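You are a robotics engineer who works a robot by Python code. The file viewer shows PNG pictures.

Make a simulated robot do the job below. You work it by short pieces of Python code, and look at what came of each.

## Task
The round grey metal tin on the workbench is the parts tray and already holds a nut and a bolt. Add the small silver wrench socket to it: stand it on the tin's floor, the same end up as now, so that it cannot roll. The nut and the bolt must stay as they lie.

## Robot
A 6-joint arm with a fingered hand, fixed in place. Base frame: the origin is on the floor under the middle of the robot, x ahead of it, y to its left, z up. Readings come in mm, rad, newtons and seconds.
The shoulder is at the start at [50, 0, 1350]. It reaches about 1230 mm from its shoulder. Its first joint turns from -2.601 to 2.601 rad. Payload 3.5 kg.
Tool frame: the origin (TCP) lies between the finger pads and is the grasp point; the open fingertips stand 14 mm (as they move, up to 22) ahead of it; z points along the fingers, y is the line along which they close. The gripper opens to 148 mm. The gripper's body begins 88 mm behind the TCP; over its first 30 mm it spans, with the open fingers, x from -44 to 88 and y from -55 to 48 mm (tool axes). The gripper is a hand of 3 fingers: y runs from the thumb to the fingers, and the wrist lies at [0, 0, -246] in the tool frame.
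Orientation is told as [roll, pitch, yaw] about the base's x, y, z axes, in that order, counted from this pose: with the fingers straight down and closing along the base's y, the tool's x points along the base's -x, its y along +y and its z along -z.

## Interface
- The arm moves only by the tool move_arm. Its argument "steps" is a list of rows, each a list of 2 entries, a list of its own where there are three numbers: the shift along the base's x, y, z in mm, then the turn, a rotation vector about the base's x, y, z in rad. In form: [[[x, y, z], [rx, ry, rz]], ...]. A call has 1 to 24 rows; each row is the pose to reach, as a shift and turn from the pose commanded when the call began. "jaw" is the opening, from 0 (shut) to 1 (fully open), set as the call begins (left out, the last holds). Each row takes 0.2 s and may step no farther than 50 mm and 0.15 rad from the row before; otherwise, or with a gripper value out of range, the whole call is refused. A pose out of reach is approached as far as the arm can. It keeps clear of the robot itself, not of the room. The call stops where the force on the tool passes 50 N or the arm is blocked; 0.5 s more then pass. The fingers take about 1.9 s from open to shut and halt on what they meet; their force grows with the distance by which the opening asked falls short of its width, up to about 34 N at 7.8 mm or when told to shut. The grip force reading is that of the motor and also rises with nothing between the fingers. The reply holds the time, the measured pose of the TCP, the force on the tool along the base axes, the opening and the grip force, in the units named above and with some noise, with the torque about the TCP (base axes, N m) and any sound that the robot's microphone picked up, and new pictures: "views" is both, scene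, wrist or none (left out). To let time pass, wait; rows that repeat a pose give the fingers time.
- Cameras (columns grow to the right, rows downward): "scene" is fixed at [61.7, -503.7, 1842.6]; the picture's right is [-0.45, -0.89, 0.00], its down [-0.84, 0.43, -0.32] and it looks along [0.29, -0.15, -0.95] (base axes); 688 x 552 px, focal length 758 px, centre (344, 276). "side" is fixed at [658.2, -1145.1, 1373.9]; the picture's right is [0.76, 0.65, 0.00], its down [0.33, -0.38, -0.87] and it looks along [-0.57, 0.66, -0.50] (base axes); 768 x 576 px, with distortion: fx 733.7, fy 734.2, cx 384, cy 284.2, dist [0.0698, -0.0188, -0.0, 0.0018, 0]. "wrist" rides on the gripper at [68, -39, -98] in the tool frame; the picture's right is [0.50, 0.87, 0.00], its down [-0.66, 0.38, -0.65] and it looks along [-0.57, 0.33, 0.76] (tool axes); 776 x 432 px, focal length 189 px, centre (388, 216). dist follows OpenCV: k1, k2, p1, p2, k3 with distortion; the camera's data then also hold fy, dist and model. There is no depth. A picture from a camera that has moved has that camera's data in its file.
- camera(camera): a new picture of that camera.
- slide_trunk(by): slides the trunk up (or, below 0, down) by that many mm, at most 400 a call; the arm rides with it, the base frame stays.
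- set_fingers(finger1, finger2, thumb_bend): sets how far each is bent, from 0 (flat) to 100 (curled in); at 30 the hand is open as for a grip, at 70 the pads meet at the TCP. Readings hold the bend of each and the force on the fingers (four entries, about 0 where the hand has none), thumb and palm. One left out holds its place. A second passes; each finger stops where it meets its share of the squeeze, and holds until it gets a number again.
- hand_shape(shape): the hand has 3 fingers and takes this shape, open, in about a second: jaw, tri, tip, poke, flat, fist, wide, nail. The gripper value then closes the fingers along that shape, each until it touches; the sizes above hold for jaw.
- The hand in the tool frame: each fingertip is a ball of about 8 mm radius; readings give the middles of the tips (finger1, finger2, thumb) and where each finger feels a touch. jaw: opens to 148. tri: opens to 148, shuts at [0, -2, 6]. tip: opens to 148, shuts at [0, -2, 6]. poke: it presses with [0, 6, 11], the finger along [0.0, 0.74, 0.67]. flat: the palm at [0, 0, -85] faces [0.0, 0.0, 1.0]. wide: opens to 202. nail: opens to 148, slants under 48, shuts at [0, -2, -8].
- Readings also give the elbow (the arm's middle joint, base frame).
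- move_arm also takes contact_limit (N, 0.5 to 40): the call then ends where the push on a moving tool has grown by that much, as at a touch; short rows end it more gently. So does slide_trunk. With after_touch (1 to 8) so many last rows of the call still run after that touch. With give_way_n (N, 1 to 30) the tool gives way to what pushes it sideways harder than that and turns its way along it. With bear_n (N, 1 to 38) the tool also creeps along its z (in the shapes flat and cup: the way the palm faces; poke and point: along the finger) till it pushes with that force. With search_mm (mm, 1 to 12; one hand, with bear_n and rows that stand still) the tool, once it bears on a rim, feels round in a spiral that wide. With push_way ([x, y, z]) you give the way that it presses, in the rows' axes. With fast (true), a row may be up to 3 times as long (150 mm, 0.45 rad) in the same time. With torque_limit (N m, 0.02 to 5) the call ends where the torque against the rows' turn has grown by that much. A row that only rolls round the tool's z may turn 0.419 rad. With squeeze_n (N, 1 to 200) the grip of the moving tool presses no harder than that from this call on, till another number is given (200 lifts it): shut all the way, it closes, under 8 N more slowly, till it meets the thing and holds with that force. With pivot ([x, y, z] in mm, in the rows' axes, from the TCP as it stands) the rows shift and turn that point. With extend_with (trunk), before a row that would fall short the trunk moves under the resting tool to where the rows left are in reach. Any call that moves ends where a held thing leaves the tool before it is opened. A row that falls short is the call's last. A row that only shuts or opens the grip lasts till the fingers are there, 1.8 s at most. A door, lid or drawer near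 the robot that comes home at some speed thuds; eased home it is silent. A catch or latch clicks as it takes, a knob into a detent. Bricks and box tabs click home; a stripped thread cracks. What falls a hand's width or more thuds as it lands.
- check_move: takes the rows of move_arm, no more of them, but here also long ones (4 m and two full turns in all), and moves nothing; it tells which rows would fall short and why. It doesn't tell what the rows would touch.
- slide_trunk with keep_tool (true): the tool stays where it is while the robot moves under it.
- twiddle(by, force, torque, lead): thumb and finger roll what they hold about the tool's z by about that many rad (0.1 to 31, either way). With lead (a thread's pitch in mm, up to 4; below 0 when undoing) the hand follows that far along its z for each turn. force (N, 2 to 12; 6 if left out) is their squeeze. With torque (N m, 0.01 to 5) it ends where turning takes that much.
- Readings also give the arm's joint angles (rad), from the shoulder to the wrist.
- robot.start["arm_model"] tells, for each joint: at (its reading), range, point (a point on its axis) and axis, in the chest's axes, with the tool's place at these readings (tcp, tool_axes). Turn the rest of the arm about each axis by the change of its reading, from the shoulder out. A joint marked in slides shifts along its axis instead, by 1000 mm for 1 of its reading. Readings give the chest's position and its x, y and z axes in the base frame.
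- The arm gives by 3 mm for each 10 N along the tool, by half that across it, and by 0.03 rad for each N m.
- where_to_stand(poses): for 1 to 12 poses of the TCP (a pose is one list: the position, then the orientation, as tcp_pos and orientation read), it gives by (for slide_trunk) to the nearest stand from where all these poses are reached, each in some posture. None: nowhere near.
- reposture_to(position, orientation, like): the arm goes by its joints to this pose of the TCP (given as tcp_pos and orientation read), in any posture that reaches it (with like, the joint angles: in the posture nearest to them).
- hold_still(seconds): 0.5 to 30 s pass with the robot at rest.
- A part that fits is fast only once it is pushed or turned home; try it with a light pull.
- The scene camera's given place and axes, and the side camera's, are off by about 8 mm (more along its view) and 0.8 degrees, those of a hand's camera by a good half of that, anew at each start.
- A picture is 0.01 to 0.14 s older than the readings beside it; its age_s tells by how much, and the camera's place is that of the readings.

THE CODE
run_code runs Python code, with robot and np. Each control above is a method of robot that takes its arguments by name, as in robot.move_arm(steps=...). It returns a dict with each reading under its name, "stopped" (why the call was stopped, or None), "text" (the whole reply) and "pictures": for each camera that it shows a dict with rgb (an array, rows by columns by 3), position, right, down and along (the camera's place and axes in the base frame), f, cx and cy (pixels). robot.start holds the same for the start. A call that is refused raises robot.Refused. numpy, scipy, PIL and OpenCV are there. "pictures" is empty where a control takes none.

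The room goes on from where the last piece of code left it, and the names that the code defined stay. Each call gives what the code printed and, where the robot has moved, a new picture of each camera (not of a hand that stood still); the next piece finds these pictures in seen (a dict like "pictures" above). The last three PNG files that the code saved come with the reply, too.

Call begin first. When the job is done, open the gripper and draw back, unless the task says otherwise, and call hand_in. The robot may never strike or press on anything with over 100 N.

Request:
begin()

```text
The code runs in /workdir/runs/start0.
time: 0.0
tcp_pos: [-48.3, -523.2, 1105.2]
orientation: [0.0, 0.0, 0.0]
force: [0.3, -0.2, 0.3]
wrist_torque: [-0.01, 0.03, 0.0]
opening: 148.1
grasp_force: 0.0
shape: jaw
bend: [30.0, 30.0, 30.0]
finger forces: [0.1, 0.0, 0.1, 0.1, 0.0, 0.1]
fingertips: [[70.9, 41.4, 6.2], [-72.2, 41.4, 6.6], [0.3, -82.6, 5.8]]
joint angles: [1.758, 0.0, 0.045, 0.045, 0.0, -1.571, 2.955]
elbow: [-30.6, -423.0, 1348.4]
trunk travel left (down, up): [-865.0, 105.0]
chest position: [-0.3, -0.2, 1350.2]
chest axes: [[1.0, 0.0, 0.0001], [0.0, 1.0, 0.0], [-0.0001, 0.0, 1.0]]
at 0 s; pictures: scene, wrist, side
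```

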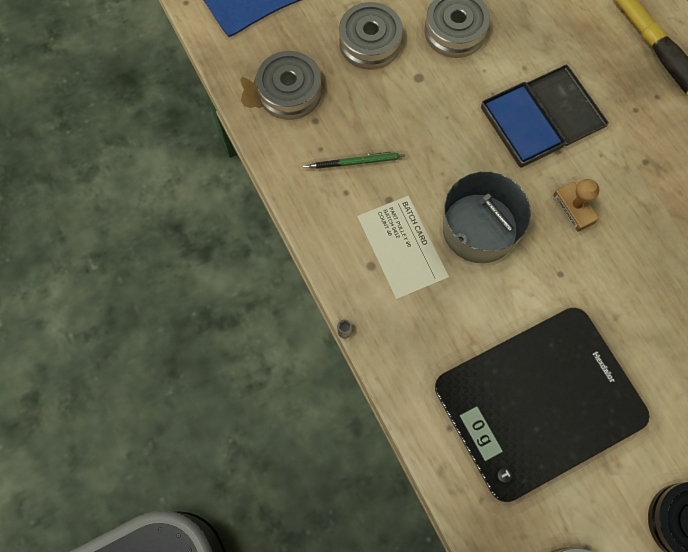

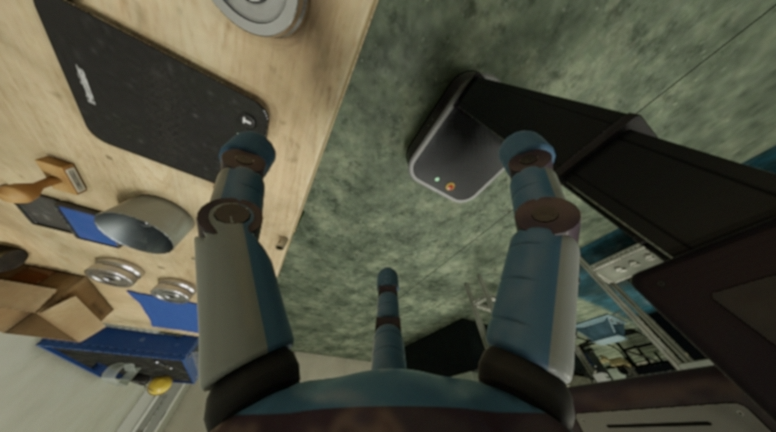

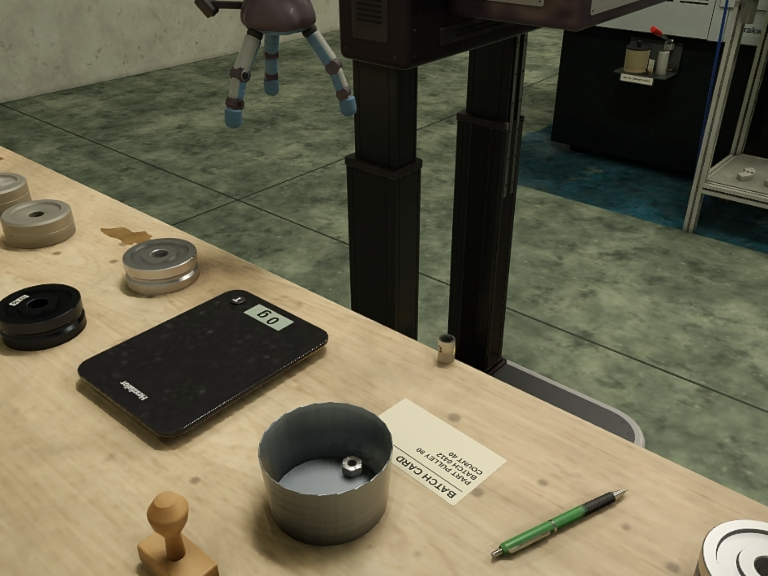

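```python
import numpy as np, cv2
from PIL import Image
print(robot.start.keys())
P=robot.start['pictures']
for k,v in P.items():
    print(k,{a:b for a,b in v.items() if a!='rgb'})
print(robot.start['arm_model'])
def crop(p,x0,y0,x1,y1,s,name):
    im=Image.fromarray(p['rgb'][y0:y1,x0:x1]).resize(((x1-x0)*s,(y1-y0)*s),Image.BICUBIC); im.save(name)
crop(P['scene'],320,160,560,360,4,'a.png')
crop(P['side'],240,320,480,560,4,'b.png')
```

```text
dict_keys(['stopped', 'text', 'time', 'tcp_pos', 'orientation', 'force', 'wrist_torque', 'opening', 'grasp_force', 'shape', 'bend', 'finger forces', 'fingertips', 'joint angles', 'elbow', 'trunk travel left (down, up)', 'chest position', 'chest axes', 'pictures', 'arm_model'])
scene {'position': array([  61.7, -503.7, 1842.6]), 'right': array([-0.4496, -0.8932,  0.    ]), 'down': array([-0.8449,  0.4253, -0.3243]), 'along': array([ 0.2897, -0.1458, -0.9459]), 'f': 758.3, 'cx': 344.0, 'cy': 276.0, 'age_s': 0.094}
wrist {'position': array([-116.5, -563.2, 1200.5]), 'right': array([-4.993e-01,  8.664e-01,  5.000e-04]), 'down': array([0.6556, 0.3774, 0.6539]), 'along': array([ 0.5664,  0.3268, -0.7566]), 'f': 189.3, 'cx': 388.0, 'cy': 216.0, 'age_s': 0.088}
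side {'position': array([  658.2, -1145.1,  1373.9]), 'right': array([0.7557, 0.6549, 0.    ]), 'down': array([ 0.3258, -0.376 , -0.8675]), 'along': array([-0.5681,  0.6556, -0.4975]), 'f': 733.7, 'cx': 384.0, 'cy': 284.2, 'fy': 734.2, 'dist': array([ 0.0698, -0.0188, -0.    ,  0.0018,  0.    ]), 'model': 'radial', 'age_s': 0.099}
{'at': [1.75842, 0.0, 0.04608, 0.04608, 0.0, -1.5708, 2.95397], 'range': [[-2.56563, 2.56563], [0.0, 0.0], [0.0, 0.27925], [0.0, 0.27925], [-2.86234, 2.86234], [-2.00713, 2.00713], [-3.00197, 3.00197]], 'point': [[50.1, 0.0, -109.9], [50.1, 0.0, 0.1], [-18.1, -359.6, 0.1], [-30.5, -424.4, 0.1], [-30.5, -424.4, 0.1], [-49.1, -522.7, 0.1], [-49.1, -522.7, -64.9]], 'axis': [[-0.0001, 0.0, -1.0], [0.0, 0.0, 0.0], [-0.1865, -0.9825, 0.0001], [-0.1865, -0.9825, 0.0001], [-0.1865, -0.9825, 0.0001], [-0.9825, 0.1865, 0.0001], [-0.0001, 0.0, -1.0]], 'slides': [False, False, True, True, False, False, False], 'tcp': [-49.1, -522.7, -245.6], 'tool_axes': [[-1.0, 0.0, 0.0001], [0.0, 1.0, 0.0], [-0.0001, 0.0, -1.0]]}
at 0 s; pictures: a.png, b.png
```

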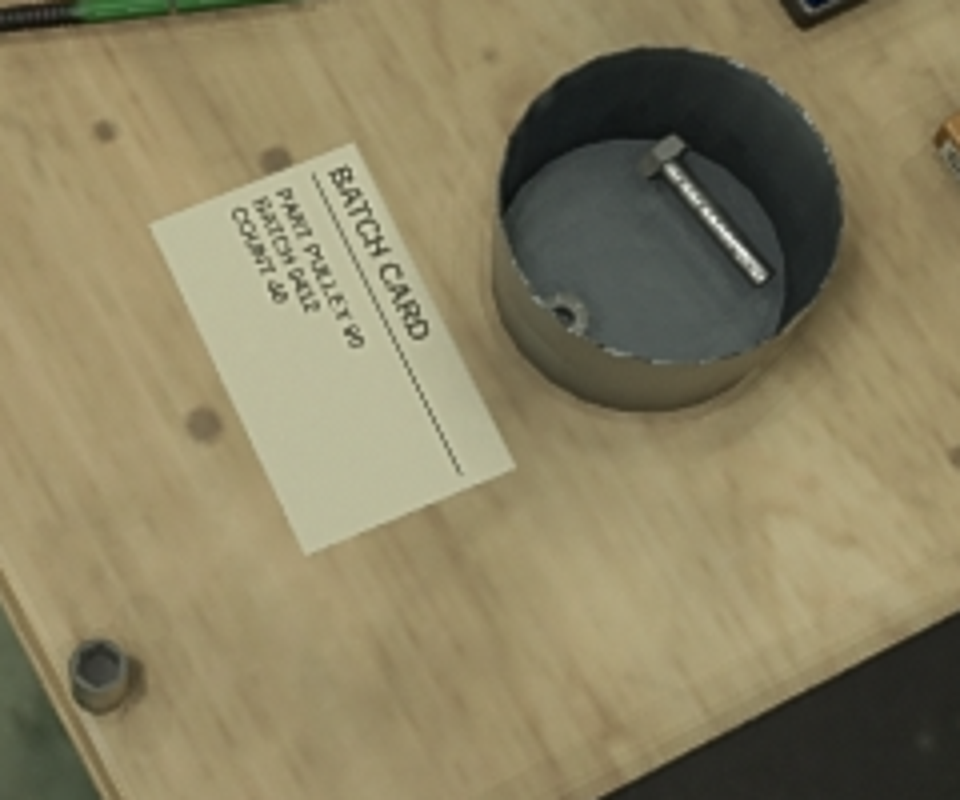

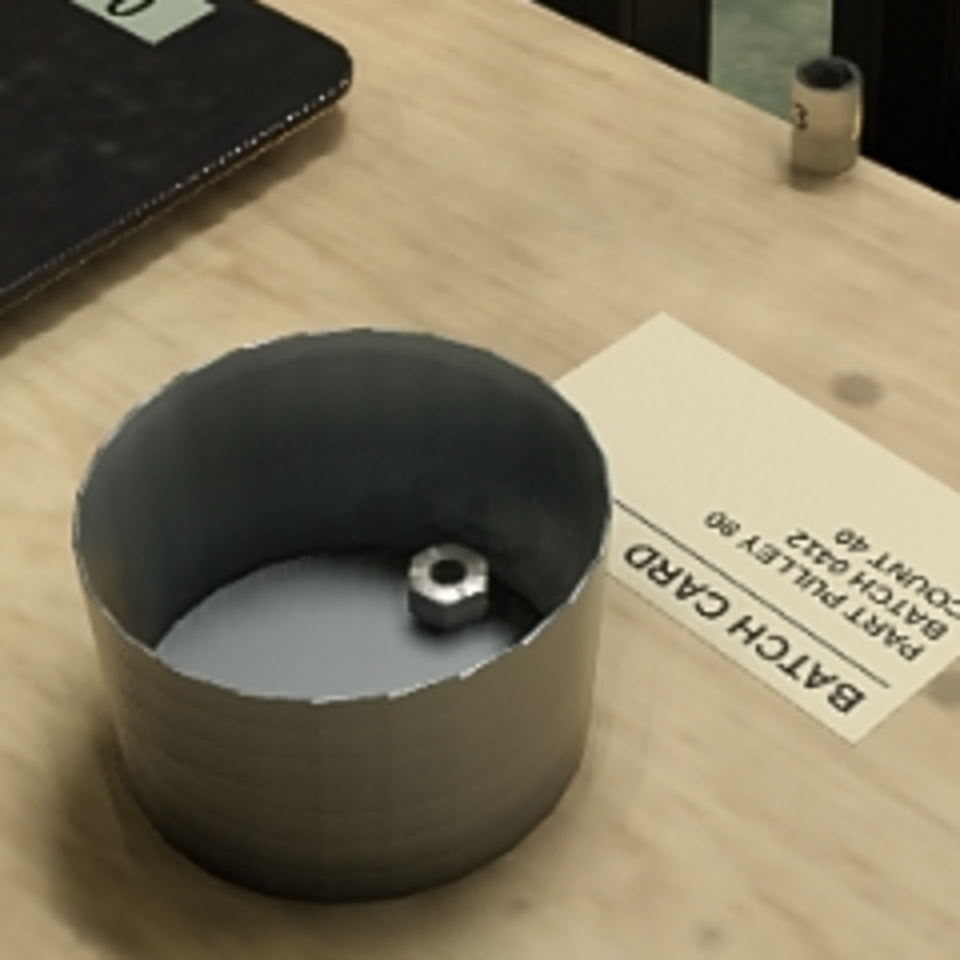

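```python
def ray(p,u,v):
    x=(u-p['cx'])/p['f']; y=(v-p['cy'])/p.get('fy',p['f'])
    if 'dist' in p:
        K=np.array([[p['f'],0,p['cx']],[0,p['fy'],p['cy']],[0,0,1]])
        x,y=cv2.undistortPoints(np.array([[[u,v]]],float),K,np.array(p['dist']))[0,0]
    d=np.array(p['along'])+x*np.array(p['right'])+y*np.array(p['down'])
    return np.array(p['position']),d/np.linalg.norm(d)
def proj(p,X):
    d=np.array(X,float)-p['position']; z=d@p['along']; x=d@p['right']/z; y=d@p['down']/z
    if 'dist' in p:
        k1,k2,p1,p2,k3=p['dist']; r2=x*x+y*y; s=1+k1*r2+k2*r2*r2+k3*r2**3
        x,y=x*s+2*p1*x*y+p2*(r2+2*x*x), y*s+p1*(r2+2*y*y)+2*p2*x*y
    return np.array([p['cx']+p['f']*x,p['cy']+p.get('fy',p['f'])*y])
def tri(*rays):
    A=np.zeros((3,3));b=np.zeros(3)
    for o,d in rays:
        M=np.eye(3)-np.outer(d,d);A+=M;b+=M@o
    X=np.linalg.solve(A,b)
    return X,[float(np.linalg.norm((np.eye(3)-np.outer(d,d))@(X-o))) for o,d in rays]
def onz(p,u,v,z):
    o,d=ray(p,u,v); return o+d*(z-o[2])/d[2]
np.set_printoptions(precision=1,suppress=True)
sc=lambda u,v:(320+u/4,160+v/4)
sd=lambda u,v:(240+u/4,320+v/4)
pairs={'socktop':(sc(98,664),sd(828,73)),'card1':(sc(307,554),sd(663,312)),'card2':(sc(354,143),sd(855,744)),'card3':(sc(150,224),(506,459)),'nut':(sc(565,314),sd(448,571)),'rim':(sc(671,205),sd(342,512)),'pen':((303,167),(628,490))}
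for k,(a,b) in pairs.items():
    print(k,*tri(ray(P['scene'],*a),ray(P['side'],*b)))
```

```text
socktop [ 282.6 -613.2  936. ] [2.363118003476164, 2.3631180034761883]
card1 [ 291.7 -692.9  908.9] [2.5801717013737986, 2.580171701373725]
card2 [ 412.2 -775.7  909.3] [1.8177204864599565, 1.817720486460036]
card3 [ 415.8 -700.9  910.4] [1.186109385616753, 1.1861093856168996]
nut [ 322.8 -804.1  921.7] [2.3178191647092174, 2.31781916470924]
rim [ 327.5 -838.3  964.9] [1.8967780965964602, 1.8967780965964234]
pen [ 513.3 -667.1  912.8] [1.384439916657339, 1.3844399166573464]
at 0 s; pictures: none, as the robot has not moved
```

```python
from scipy.optimize import least_squares
rs=[sc(*p) for p in [(499,200),(510,140),(560,80),(650,47),(740,63),(810,125),(842,200),(830,270),(780,335),(700,361),(620,355),(540,305),(508,250)]]
rd=[sd(*p) for p in [(75,530),(100,445),(180,378),(270,340),(360,329),(470,345),(560,395),(610,490),(595,565),(520,645),(400,695),(320,702),(220,688),(120,630)]]
for z in (955,960,965,970):
  for nm,pts in (('scene',rs),('side',rd)):
    X=np.array([onz(P[nm],*p,z) for p in pts])
    r=least_squares(lambda c:np.hypot(X[:,0]-c[0],X[:,1]-c[1])-c[2],[330,-840,50])
    print(z,nm,r.x,np.abs(r.fun).max())
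for nm,p in dict(bolthead=sc(662,158),boltend=sc(762,278),nut=sc(565,314)).items(): print(nm,onz(P['scene'],*p,917))
print(onz(P['scene'],*sc(69,664),936),onz(P['scene'],*sc(128,664),936))
print(onz(P['side'],*sd(794,73),936),onz(P['side'],*sd(862,73),936))
print(robot.check_move(steps=[[[330,-90,0],[0,0,0]],[[330,-90,-60],[0,0,0]],[[330,-90,-180],[0,0,0]],[[380,-315,0],[0,0,0]]])['text'])
print(robot.where_to_stand(poses=[[283,-613,925,0,0,0],[328,-838,925,0,0,0]]))
```

```text
955 scene [ 329.9 -843.5   54.8] 0.8672611755172284
955 side [ 318.9 -826.8   55.3] 0.585549662892717
960 scene [ 328.4 -841.5   54.5] 0.8623756362064938
960 side [ 322.9 -830.6   54.7] 0.5785605289301898
965 scene [ 326.9 -839.6   54.2] 0.8574901009213818
965 side [ 327.  -834.4   54. ] 0.57157138951505
970 scene [ 325.4 -837.7   53.9] 0.8526047803424603
970 side [ 331.  -838.2   53.3] 0.5645822489372918
bolthead [ 356.7 -863.9  917. ]
boltend [ 304.4 -871.5  917. ]
nut [ 322.5 -807.2  917. ]
[ 284.8 -606.6  936. ] [ 276.6 -622.9  936. ]
[ 277.4 -617.3  936. ] [ 291.  -605.5  936. ]
would fall short: row 1, 2, 3, 4 (row 1: joint 6 at its end (1 is at the shoulder); short by 307.0 mm and 0.017 rad; another posture of the arm reaches the last pose; with extend_with the robot looks for a place from which the rows are in reach)
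fingertips at the last pose, as now bent (base frame): [[260.0, -797.0, 1098.0], [402.0, -797.0, 1098.0], [331.0, -920.0, 1098.0]]
{'stopped': None, 'text': 'by: None', 'by': None, 'pictures': {}}
at 0 s; pictures: scene, wrist, side
```

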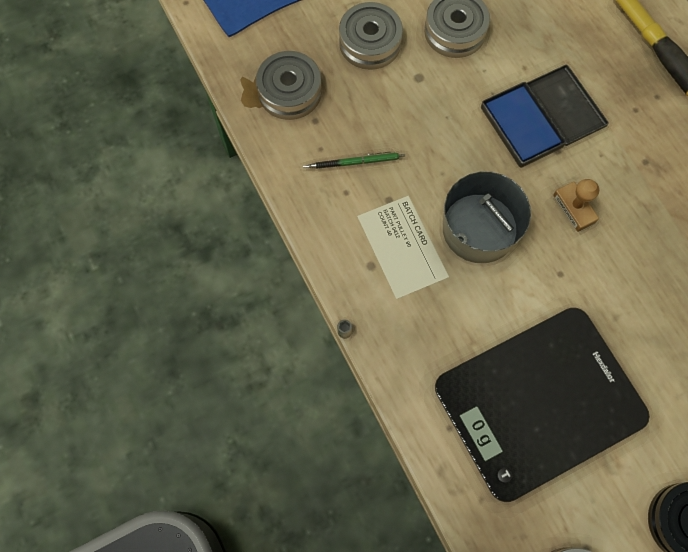

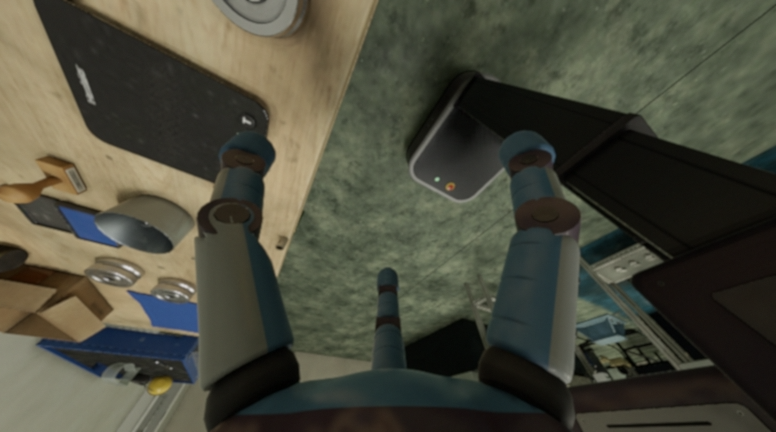

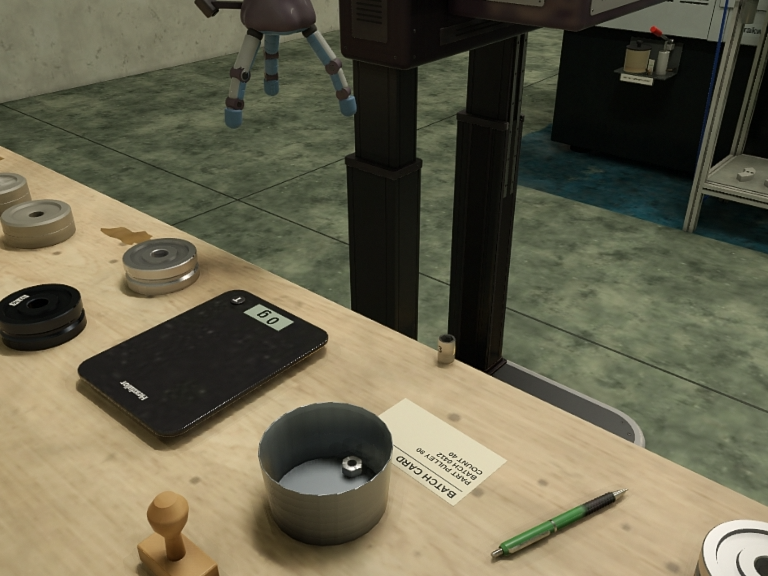

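```python
def rows(shift,rot=(0,0,0),step=40,rstep=0.12,hold=0):
    shift=np.array(shift,float);rot=np.array(rot,float)
    n=int(max(1,np.ceil(np.linalg.norm(shift)/step),np.ceil(np.linalg.norm(rot)/rstep)))
    R=[[list(map(float,shift*(i+1)/n)),list(map(float,rot*(i+1)/n))] for i in range(n)]
    return R+[R[-1]]*hold
def show(r):
    for k in ['stopped','time','tcp_pos','orientation','force','wrist_torque','opening','grasp_force','bend','finger forces','fingertips','joint angles','chest position']:
        print(k,r.get(k))
st=rows([331,-110,0],[0,0,np.pi/2])
c=robot.check_move(steps=st);print(c['text'])
if 'fall short' not in c['text'] or 'no' in c['text'][:20]:
    r=robot.move_arm(steps=st);print(r['text'])
```

```text
every row is in reach
fingertips at the last pose, as now bent (base frame): [[241.0, -704.0, 1098.0], [241.0, -562.0, 1098.0], [364.0, -633.0, 1098.0]]
time: 3.4
tcp_pos: [282.3, -633.2, 1104.1]
orientation: [0.002, 0.004, 1.568]
force: [0.8, -0.2, 0.1]
wrist_torque: [-0.02, -0.06, -0.02]
opening: 148.1
grasp_force: 0.1
shape: jaw
bend: [30.0, 30.0, 30.0]
finger forces: [0.0, 0.0, 0.1, 0.0, 0.0, 0.0]
fingertips: [[70.9, 41.4, 6.2], [-72.2, 41.4, 6.6], [0.3, -82.6, 5.8]]
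joint angles: [1.216, 0.0, 0.117, 0.117, -0.003, -1.569, 1.927]
elbow: [248.4, -537.7, 1351.9]
joints allow a turn about the tool's z of: [1.047, -4.887]
trunk travel left (down, up): [-865.0, 105.0]
chest position: [-0.3, -0.2, 1350.2]
chest axes: [[1.0, 0.0, 0.0001], [0.0, 1.0, 0.0], [-0.0001, 0.0, 1.0]]
at 3 s; pictures: scene, wrist, side
```

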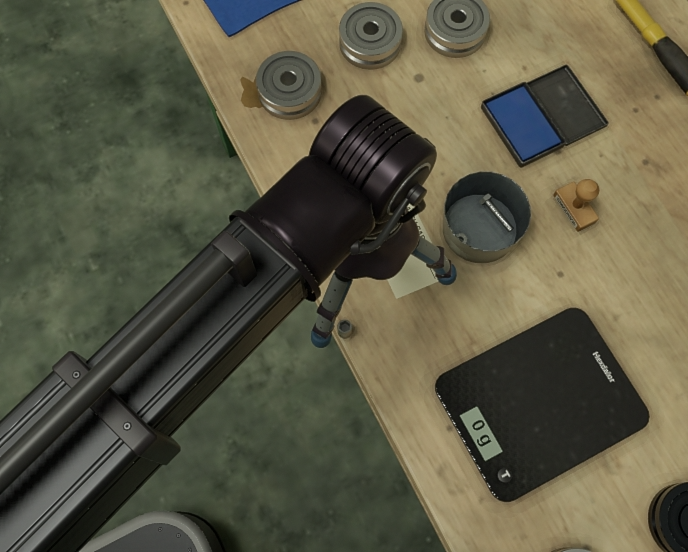

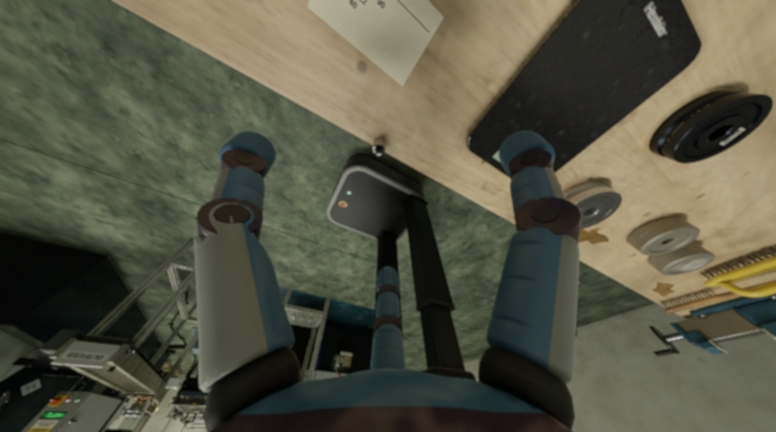

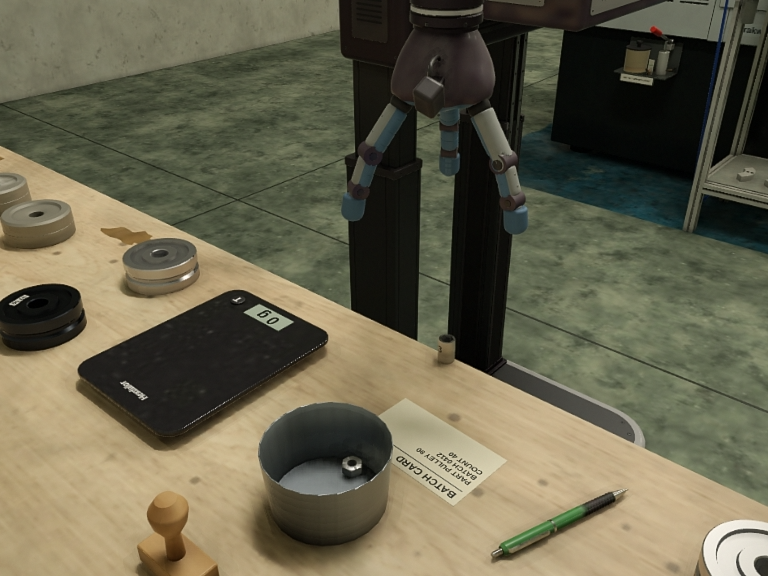

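```python
from scipy.spatial.transform import Rotation as Rot
def Rtool(r): return Rot.from_euler('xyz',r['orientation']).as_matrix()@np.diag([-1,1,-1])
def tips(r): return np.array(r['tcp_pos'])+np.array(r['fingertips'])@Rtool(r).T
cal=[(r,dict(seen))]
Z=[[0,0,0],[0,0,0]]
r=robot.hand_shape(shape='tip')
ims=[]
for j in (0.3,0.12,0.0):
    r=robot.move_arm(steps=[Z]*8,jaw=j,views='both')
    print(j,r['opening'],r['bend'],r['fingertips'],r['grasp_force'],r['pictures'].keys())
    s=robot.camera(camera='side')['pictures']['side']
    print([proj(s,t) for t in tips(r)])
    ims.append(s['rgb'][20:260,360:540])
Image.fromarray(np.hstack(ims)).resize((540*3,720),Image.BICUBIC).save('a.png')
```

```text
0.3 44.8 [59.0, 58.0, 58.0] [[26.4, 15.0, 6.5], [-26.0, 14.9, 6.3], [1.1, -30.3, 5.7]] 0.2 dict_keys(['scene', 'wrist'])
[array([408.2, 207.8]), array([442.7, 191.1]), array([464.4, 211.8])]
0.12 17.1 [65.0, 65.0, 65.0] [[13.8, 8.0, 5.8], [-14.3, 8.7, 5.6], [-0.3, -17.5, 5.3]] 0.1 dict_keys(['scene', 'wrist'])
[array([422.7, 205. ]), array([440.5, 195.7]), array([454. , 207.2])]
0.0 0.0 [71.0, 71.0, 71.0] [[4.6, 3.9, 5.2], [-5.0, 2.4, 5.2], [-0.2, -5.2, 4.8]] 33.2 dict_keys(['scene', 'wrist'])
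[array([432.3, 202.6]), array([439.9, 199.9]), array([443.2, 203.2])]
at 13 s; pictures: scene, wrist, side, a.png
```

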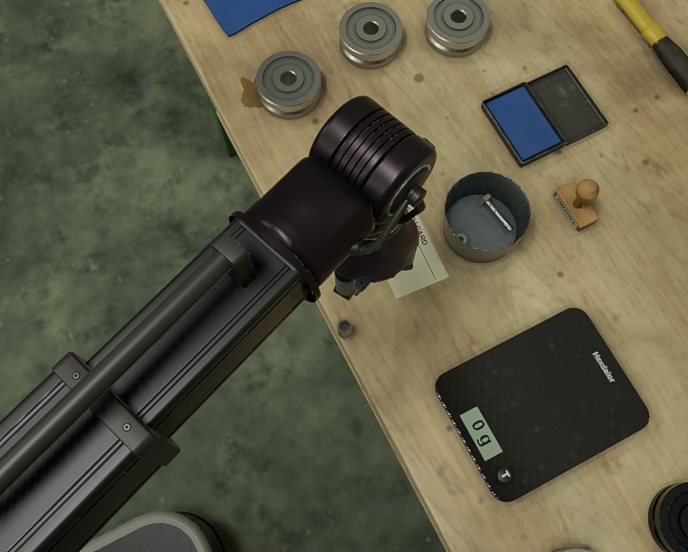

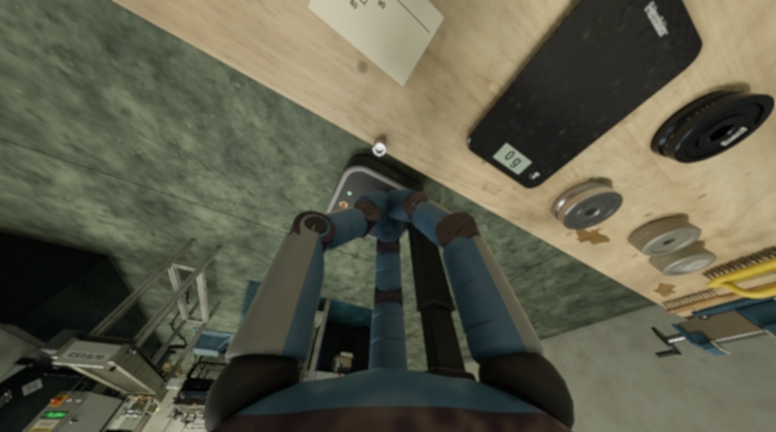

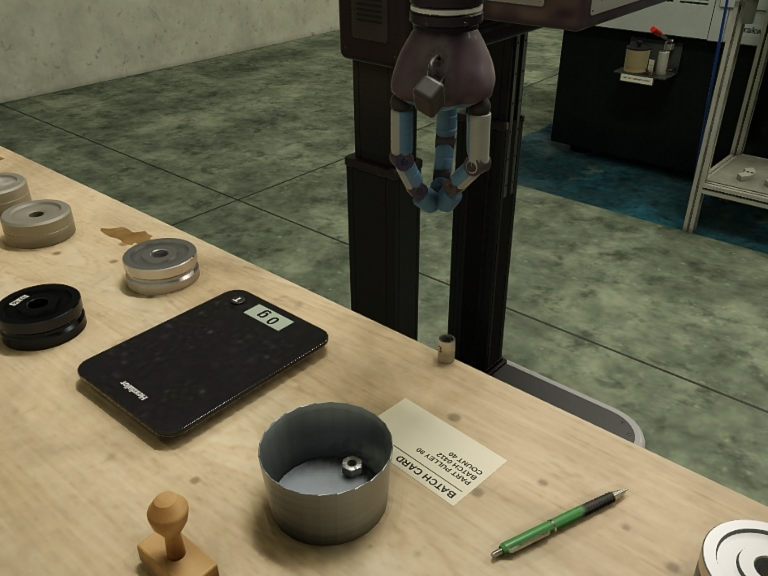

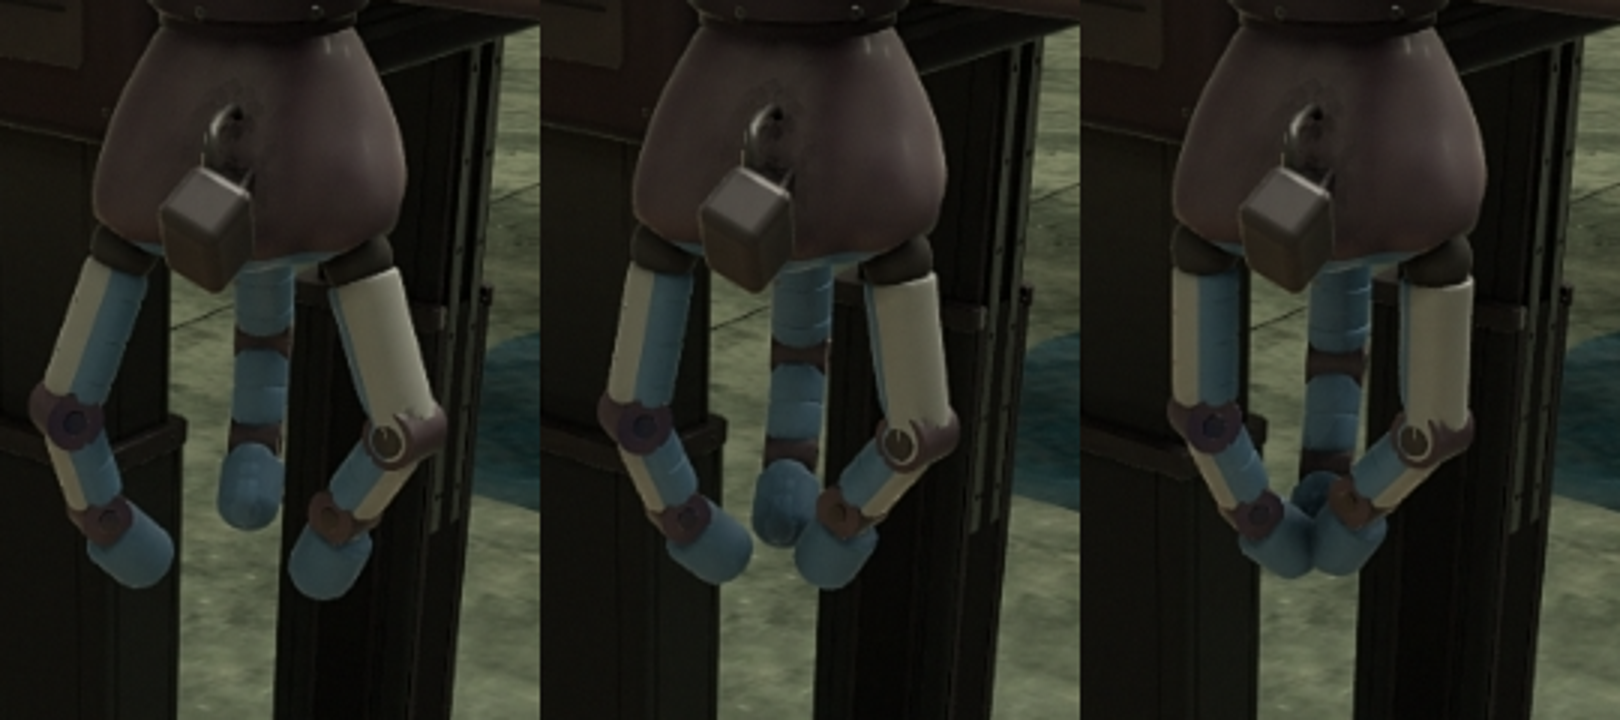

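```python
shp={}
ims=[];imw=[]
for s_ in ('tip','jaw','tri','nail'):
    robot.hand_shape(shape=s_)
    r=robot.move_arm(steps=[Z]*10,jaw=0.125,views='both')
    print(s_,r['opening'],r['bend'],r['fingertips'],r['grasp_force'])
    s=robot.camera(camera='side')['pictures']['side']
    shp[s_]=(r,s)
    ims.append(s['rgb'][80:240,370:510]); imw.append(r['pictures']['wrist']['rgb'][150:432,190:590])
Image.fromarray(np.hstack(ims)).resize((560*3,480),Image.BICUBIC).save('a.png')
Image.fromarray(np.vstack([np.hstack(imw[:2]),np.hstack(imw[2:])])).resize((1600,282*4),Image.BICUBIC).save('b.png')
```

```text
tip 19.0 [65.0, 65.0, 65.0] [[15.3, 9.0, 6.3], [-15.6, 9.1, 6.0], [0.0, -17.1, 5.2]] 0.0
jaw 18.8 [65.0, 65.0, 65.0] [[14.9, 8.4, 6.5], [-15.0, 9.1, 5.7], [0.1, -17.2, 5.6]] 0.1
tri 18.2 [65.0, 65.0, 65.0] [[14.5, 9.4, 6.0], [-15.1, 8.3, 6.2], [0.0, -17.3, 6.2]] 0.1
nail 17.8 [71.0, 70.0, 58.0] [[15.3, 9.3, -7.9], [-15.1, 10.0, -8.2], [-0.1, -17.2, -8.2]] 0.0
at 35 s; pictures: scene, wrist, side, a.png, b.png
```

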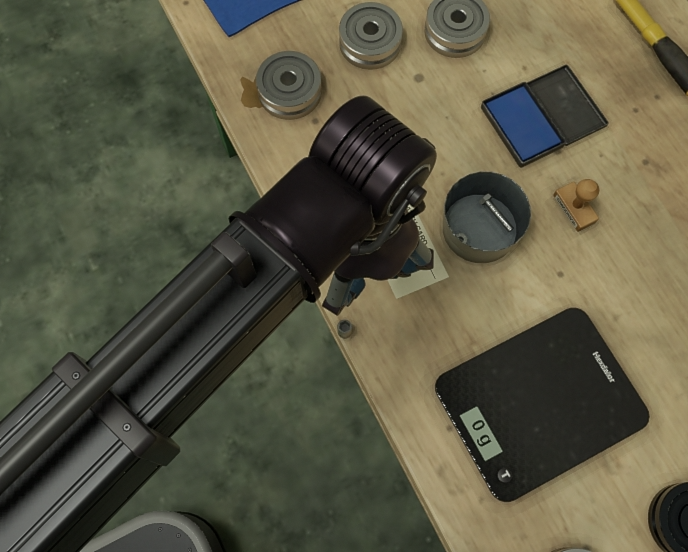

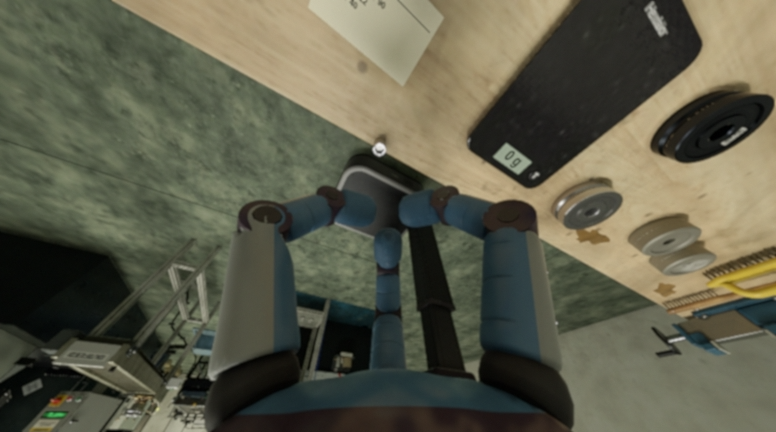

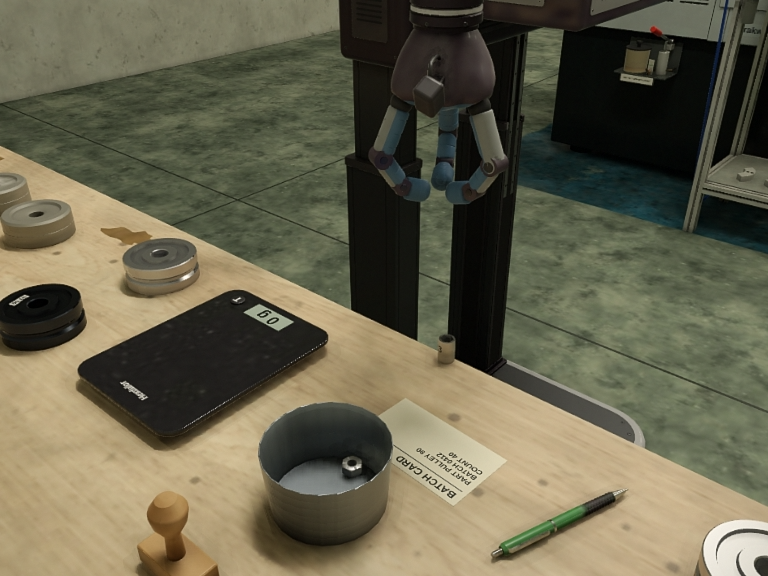

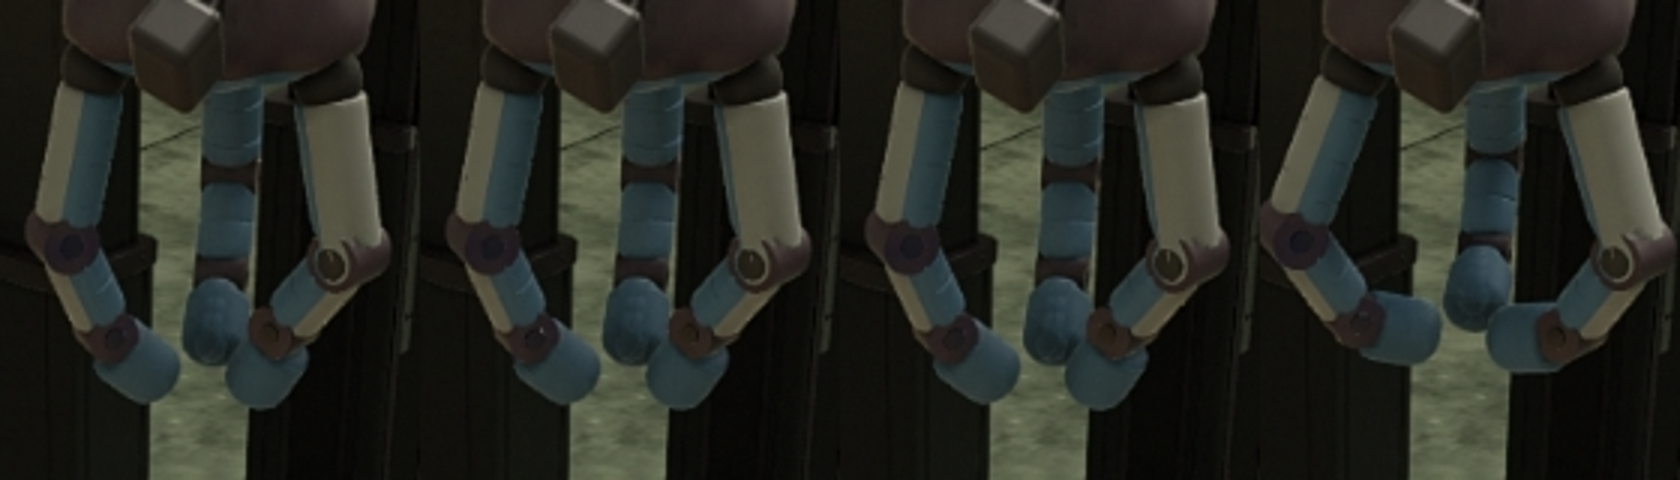

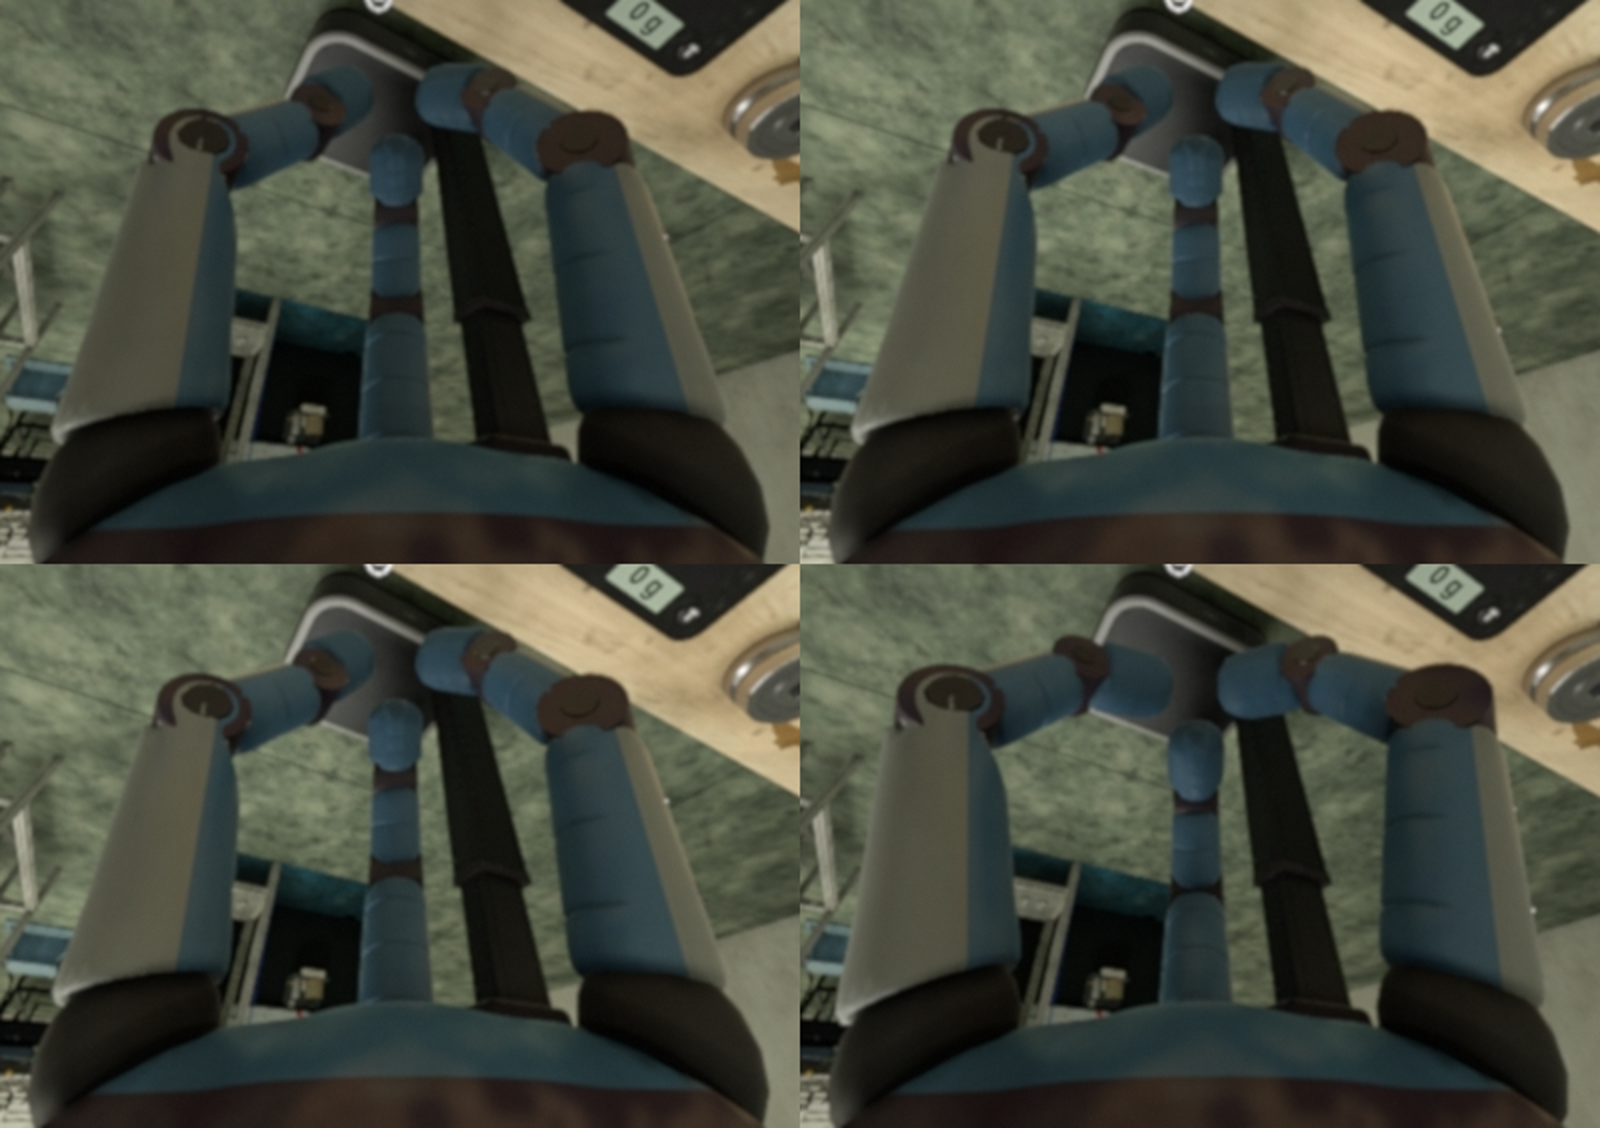

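```python
robot.hand_shape(shape='tip')
r=robot.move_arm(steps=[Z]*10,jaw=0.125)
r=robot.move_arm(steps=rows([45,-204,0],[0,0,np.radians(47)],hold=3),views='both');show(r)
s=robot.camera(camera='side')['pictures']['side']
w=robot.camera(camera='wrist')['pictures']['wrist']
obs=[dict(r=r,side=s,wrist=w)]
print([proj(s,t) for t in tips(r)])
print([proj(w,t) for t in tips(r)])
crop(s,220,130,440,330,5,'a.png')
```

```text
stopped None
time 43.1
tcp_pos [326.4, -835.9, 1103.7]
orientation [-0.001, -0.005, 2.387]
force [-0.2, 0.6, -0.1]
wrist_torque [-0.02, -0.01, -0.01]
opening 18.2
grasp_force 0.1
bend [65.0, 65.0, 65.0]
finger forces [0.1, 0.0, 0.0, 0.0, 0.0, 0.1]
fingertips [[15.1, 8.4, 5.3], [-14.9, 8.0, 6.1], [-0.2, -16.7, 5.9]]
joint angles [1.25, 0.0, 0.22, 0.22, 0.0, -1.576, 1.075]
chest position [-0.3, -0.2, 1350.2]
[array([305.5, 316.5]), array([305.7, 295.5]), array([340.2, 303.8])]
[array([411.6, 194.9]), array([388. , 223.1]), array([366.5, 195.2])]
at 43 s; pictures: scene, wrist, side, a.png
```

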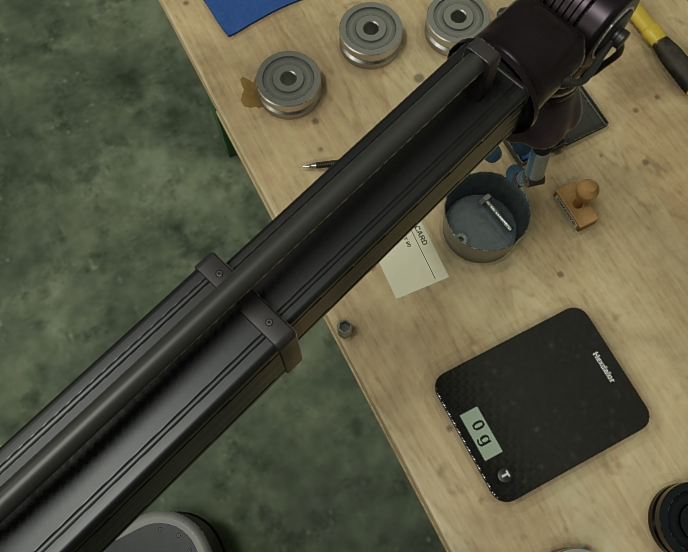

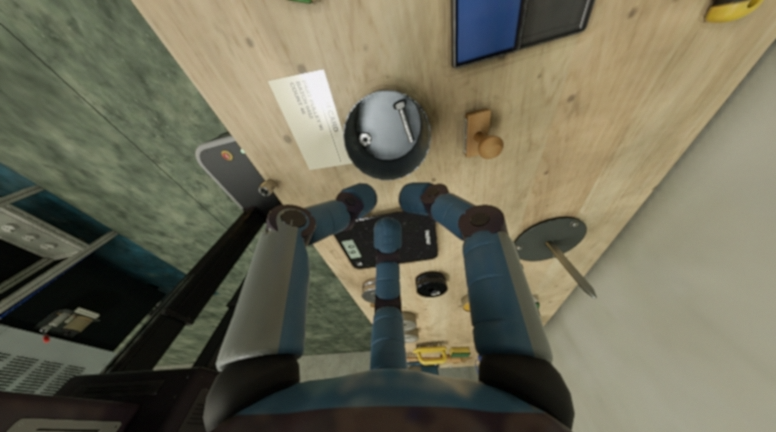

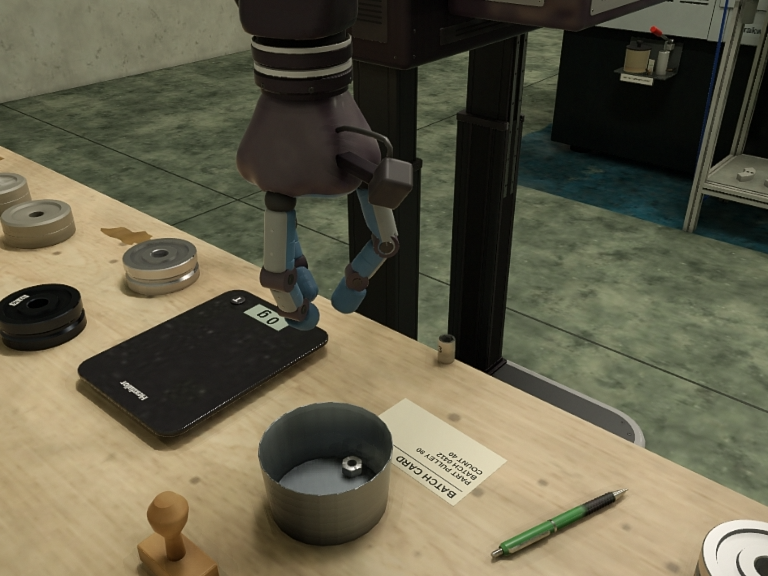

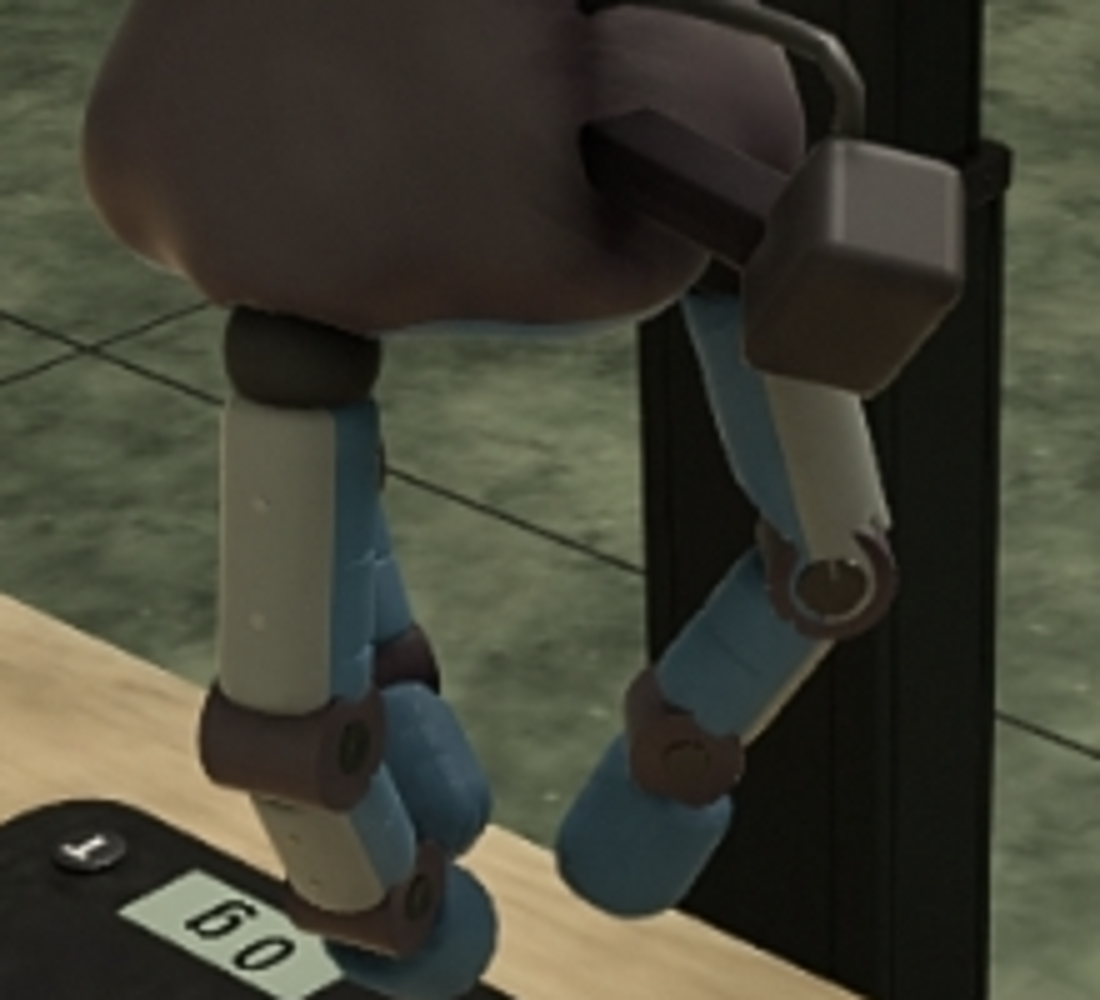

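```python
R=Rtool(r);T=np.array(r['tcp_pos'])
off=np.array([220+622/5,130+855/5])-proj(s,tips(r)[2]);print(off)
def inplane(u,v,xo=0):
    o,d=ray(s,220+u/5-off[0],130+v/5-off[1]); o=R.T@(o-T); d=R.T@d
    t=(xo-o[0])/d[0]; return (o+t*d)
for nm,p,xo in [('tip',(622,855),0),('tipouter',(690,890),0),('dist outer',(728,822),0),('dip face',(686,762),8),('dip outer',(745,750),0),('mid outer1',(750,738),0),('mid outer2',(835,640),0),('pip face',(832,587),9),('pip outer',(898,570),5),('pip low',(860,628),9),('prox outer',(862,398),0),('tipbottom',(625,916),0),('tip inner',(556,855),0)]:
    print(nm,inplane(*p,xo))
r=robot.slide_trunk(by=-70);show(r)
s=robot.camera(camera='side')['pictures']['side']
w=robot.camera(camera='wrist')['pictures']['wrist']
obs.append(dict(r=r,side=s,wrist=w))
crop(obs[0]['wrist'],240,50,480,220,5,'a.png')
crop(w,220,40,480,250,5,'b.png')
```

```text
[ 4.2 -2.8]
tip [  0.  -16.7   5.8]
tipouter [  0.  -26.4  12.4]
dist outer [  0.  -32.1   1.2]
dip face [  8.  -25.9 -13.8]
dip outer [  0.  -34.8 -10.7]
mid outer1 [  0.  -35.5 -12.6]
mid outer2 [  0.  -47.7 -27.7]
pip face [  9.  -46.4 -40.9]
pip outer [  5.  -55.9 -40.9]
pip low [  9.  -50.2 -34.3]
prox outer [  0.  -51.4 -64.7]
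tipbottom [  0.  -16.8  16.2]
tip inner [ 0.  -7.2  5.2]
stopped None
time 44.3
tcp_pos [327.9, -835.9, 1033.0]
orientation [-0.001, -0.005, 2.387]
force [-0.2, 0.7, 0.2]
wrist_torque [0.01, -0.01, 0.0]
opening 18.2
grasp_force 0.0
bend [65.0, 65.0, 65.0]
finger forces [0.0, 0.0, 0.0, 0.0, 0.0, 0.0]
fingertips [[15.1, 8.4, 5.3], [-14.9, 8.0, 6.1], [-0.2, -16.7, 5.9]]
joint angles [1.25, 0.0, 0.22, 0.22, 0.0, -1.576, 1.075]
chest position [0.5, 0.2, 1279.4]
at 44 s; pictures: scene, wrist, side, a.png, b.png
```

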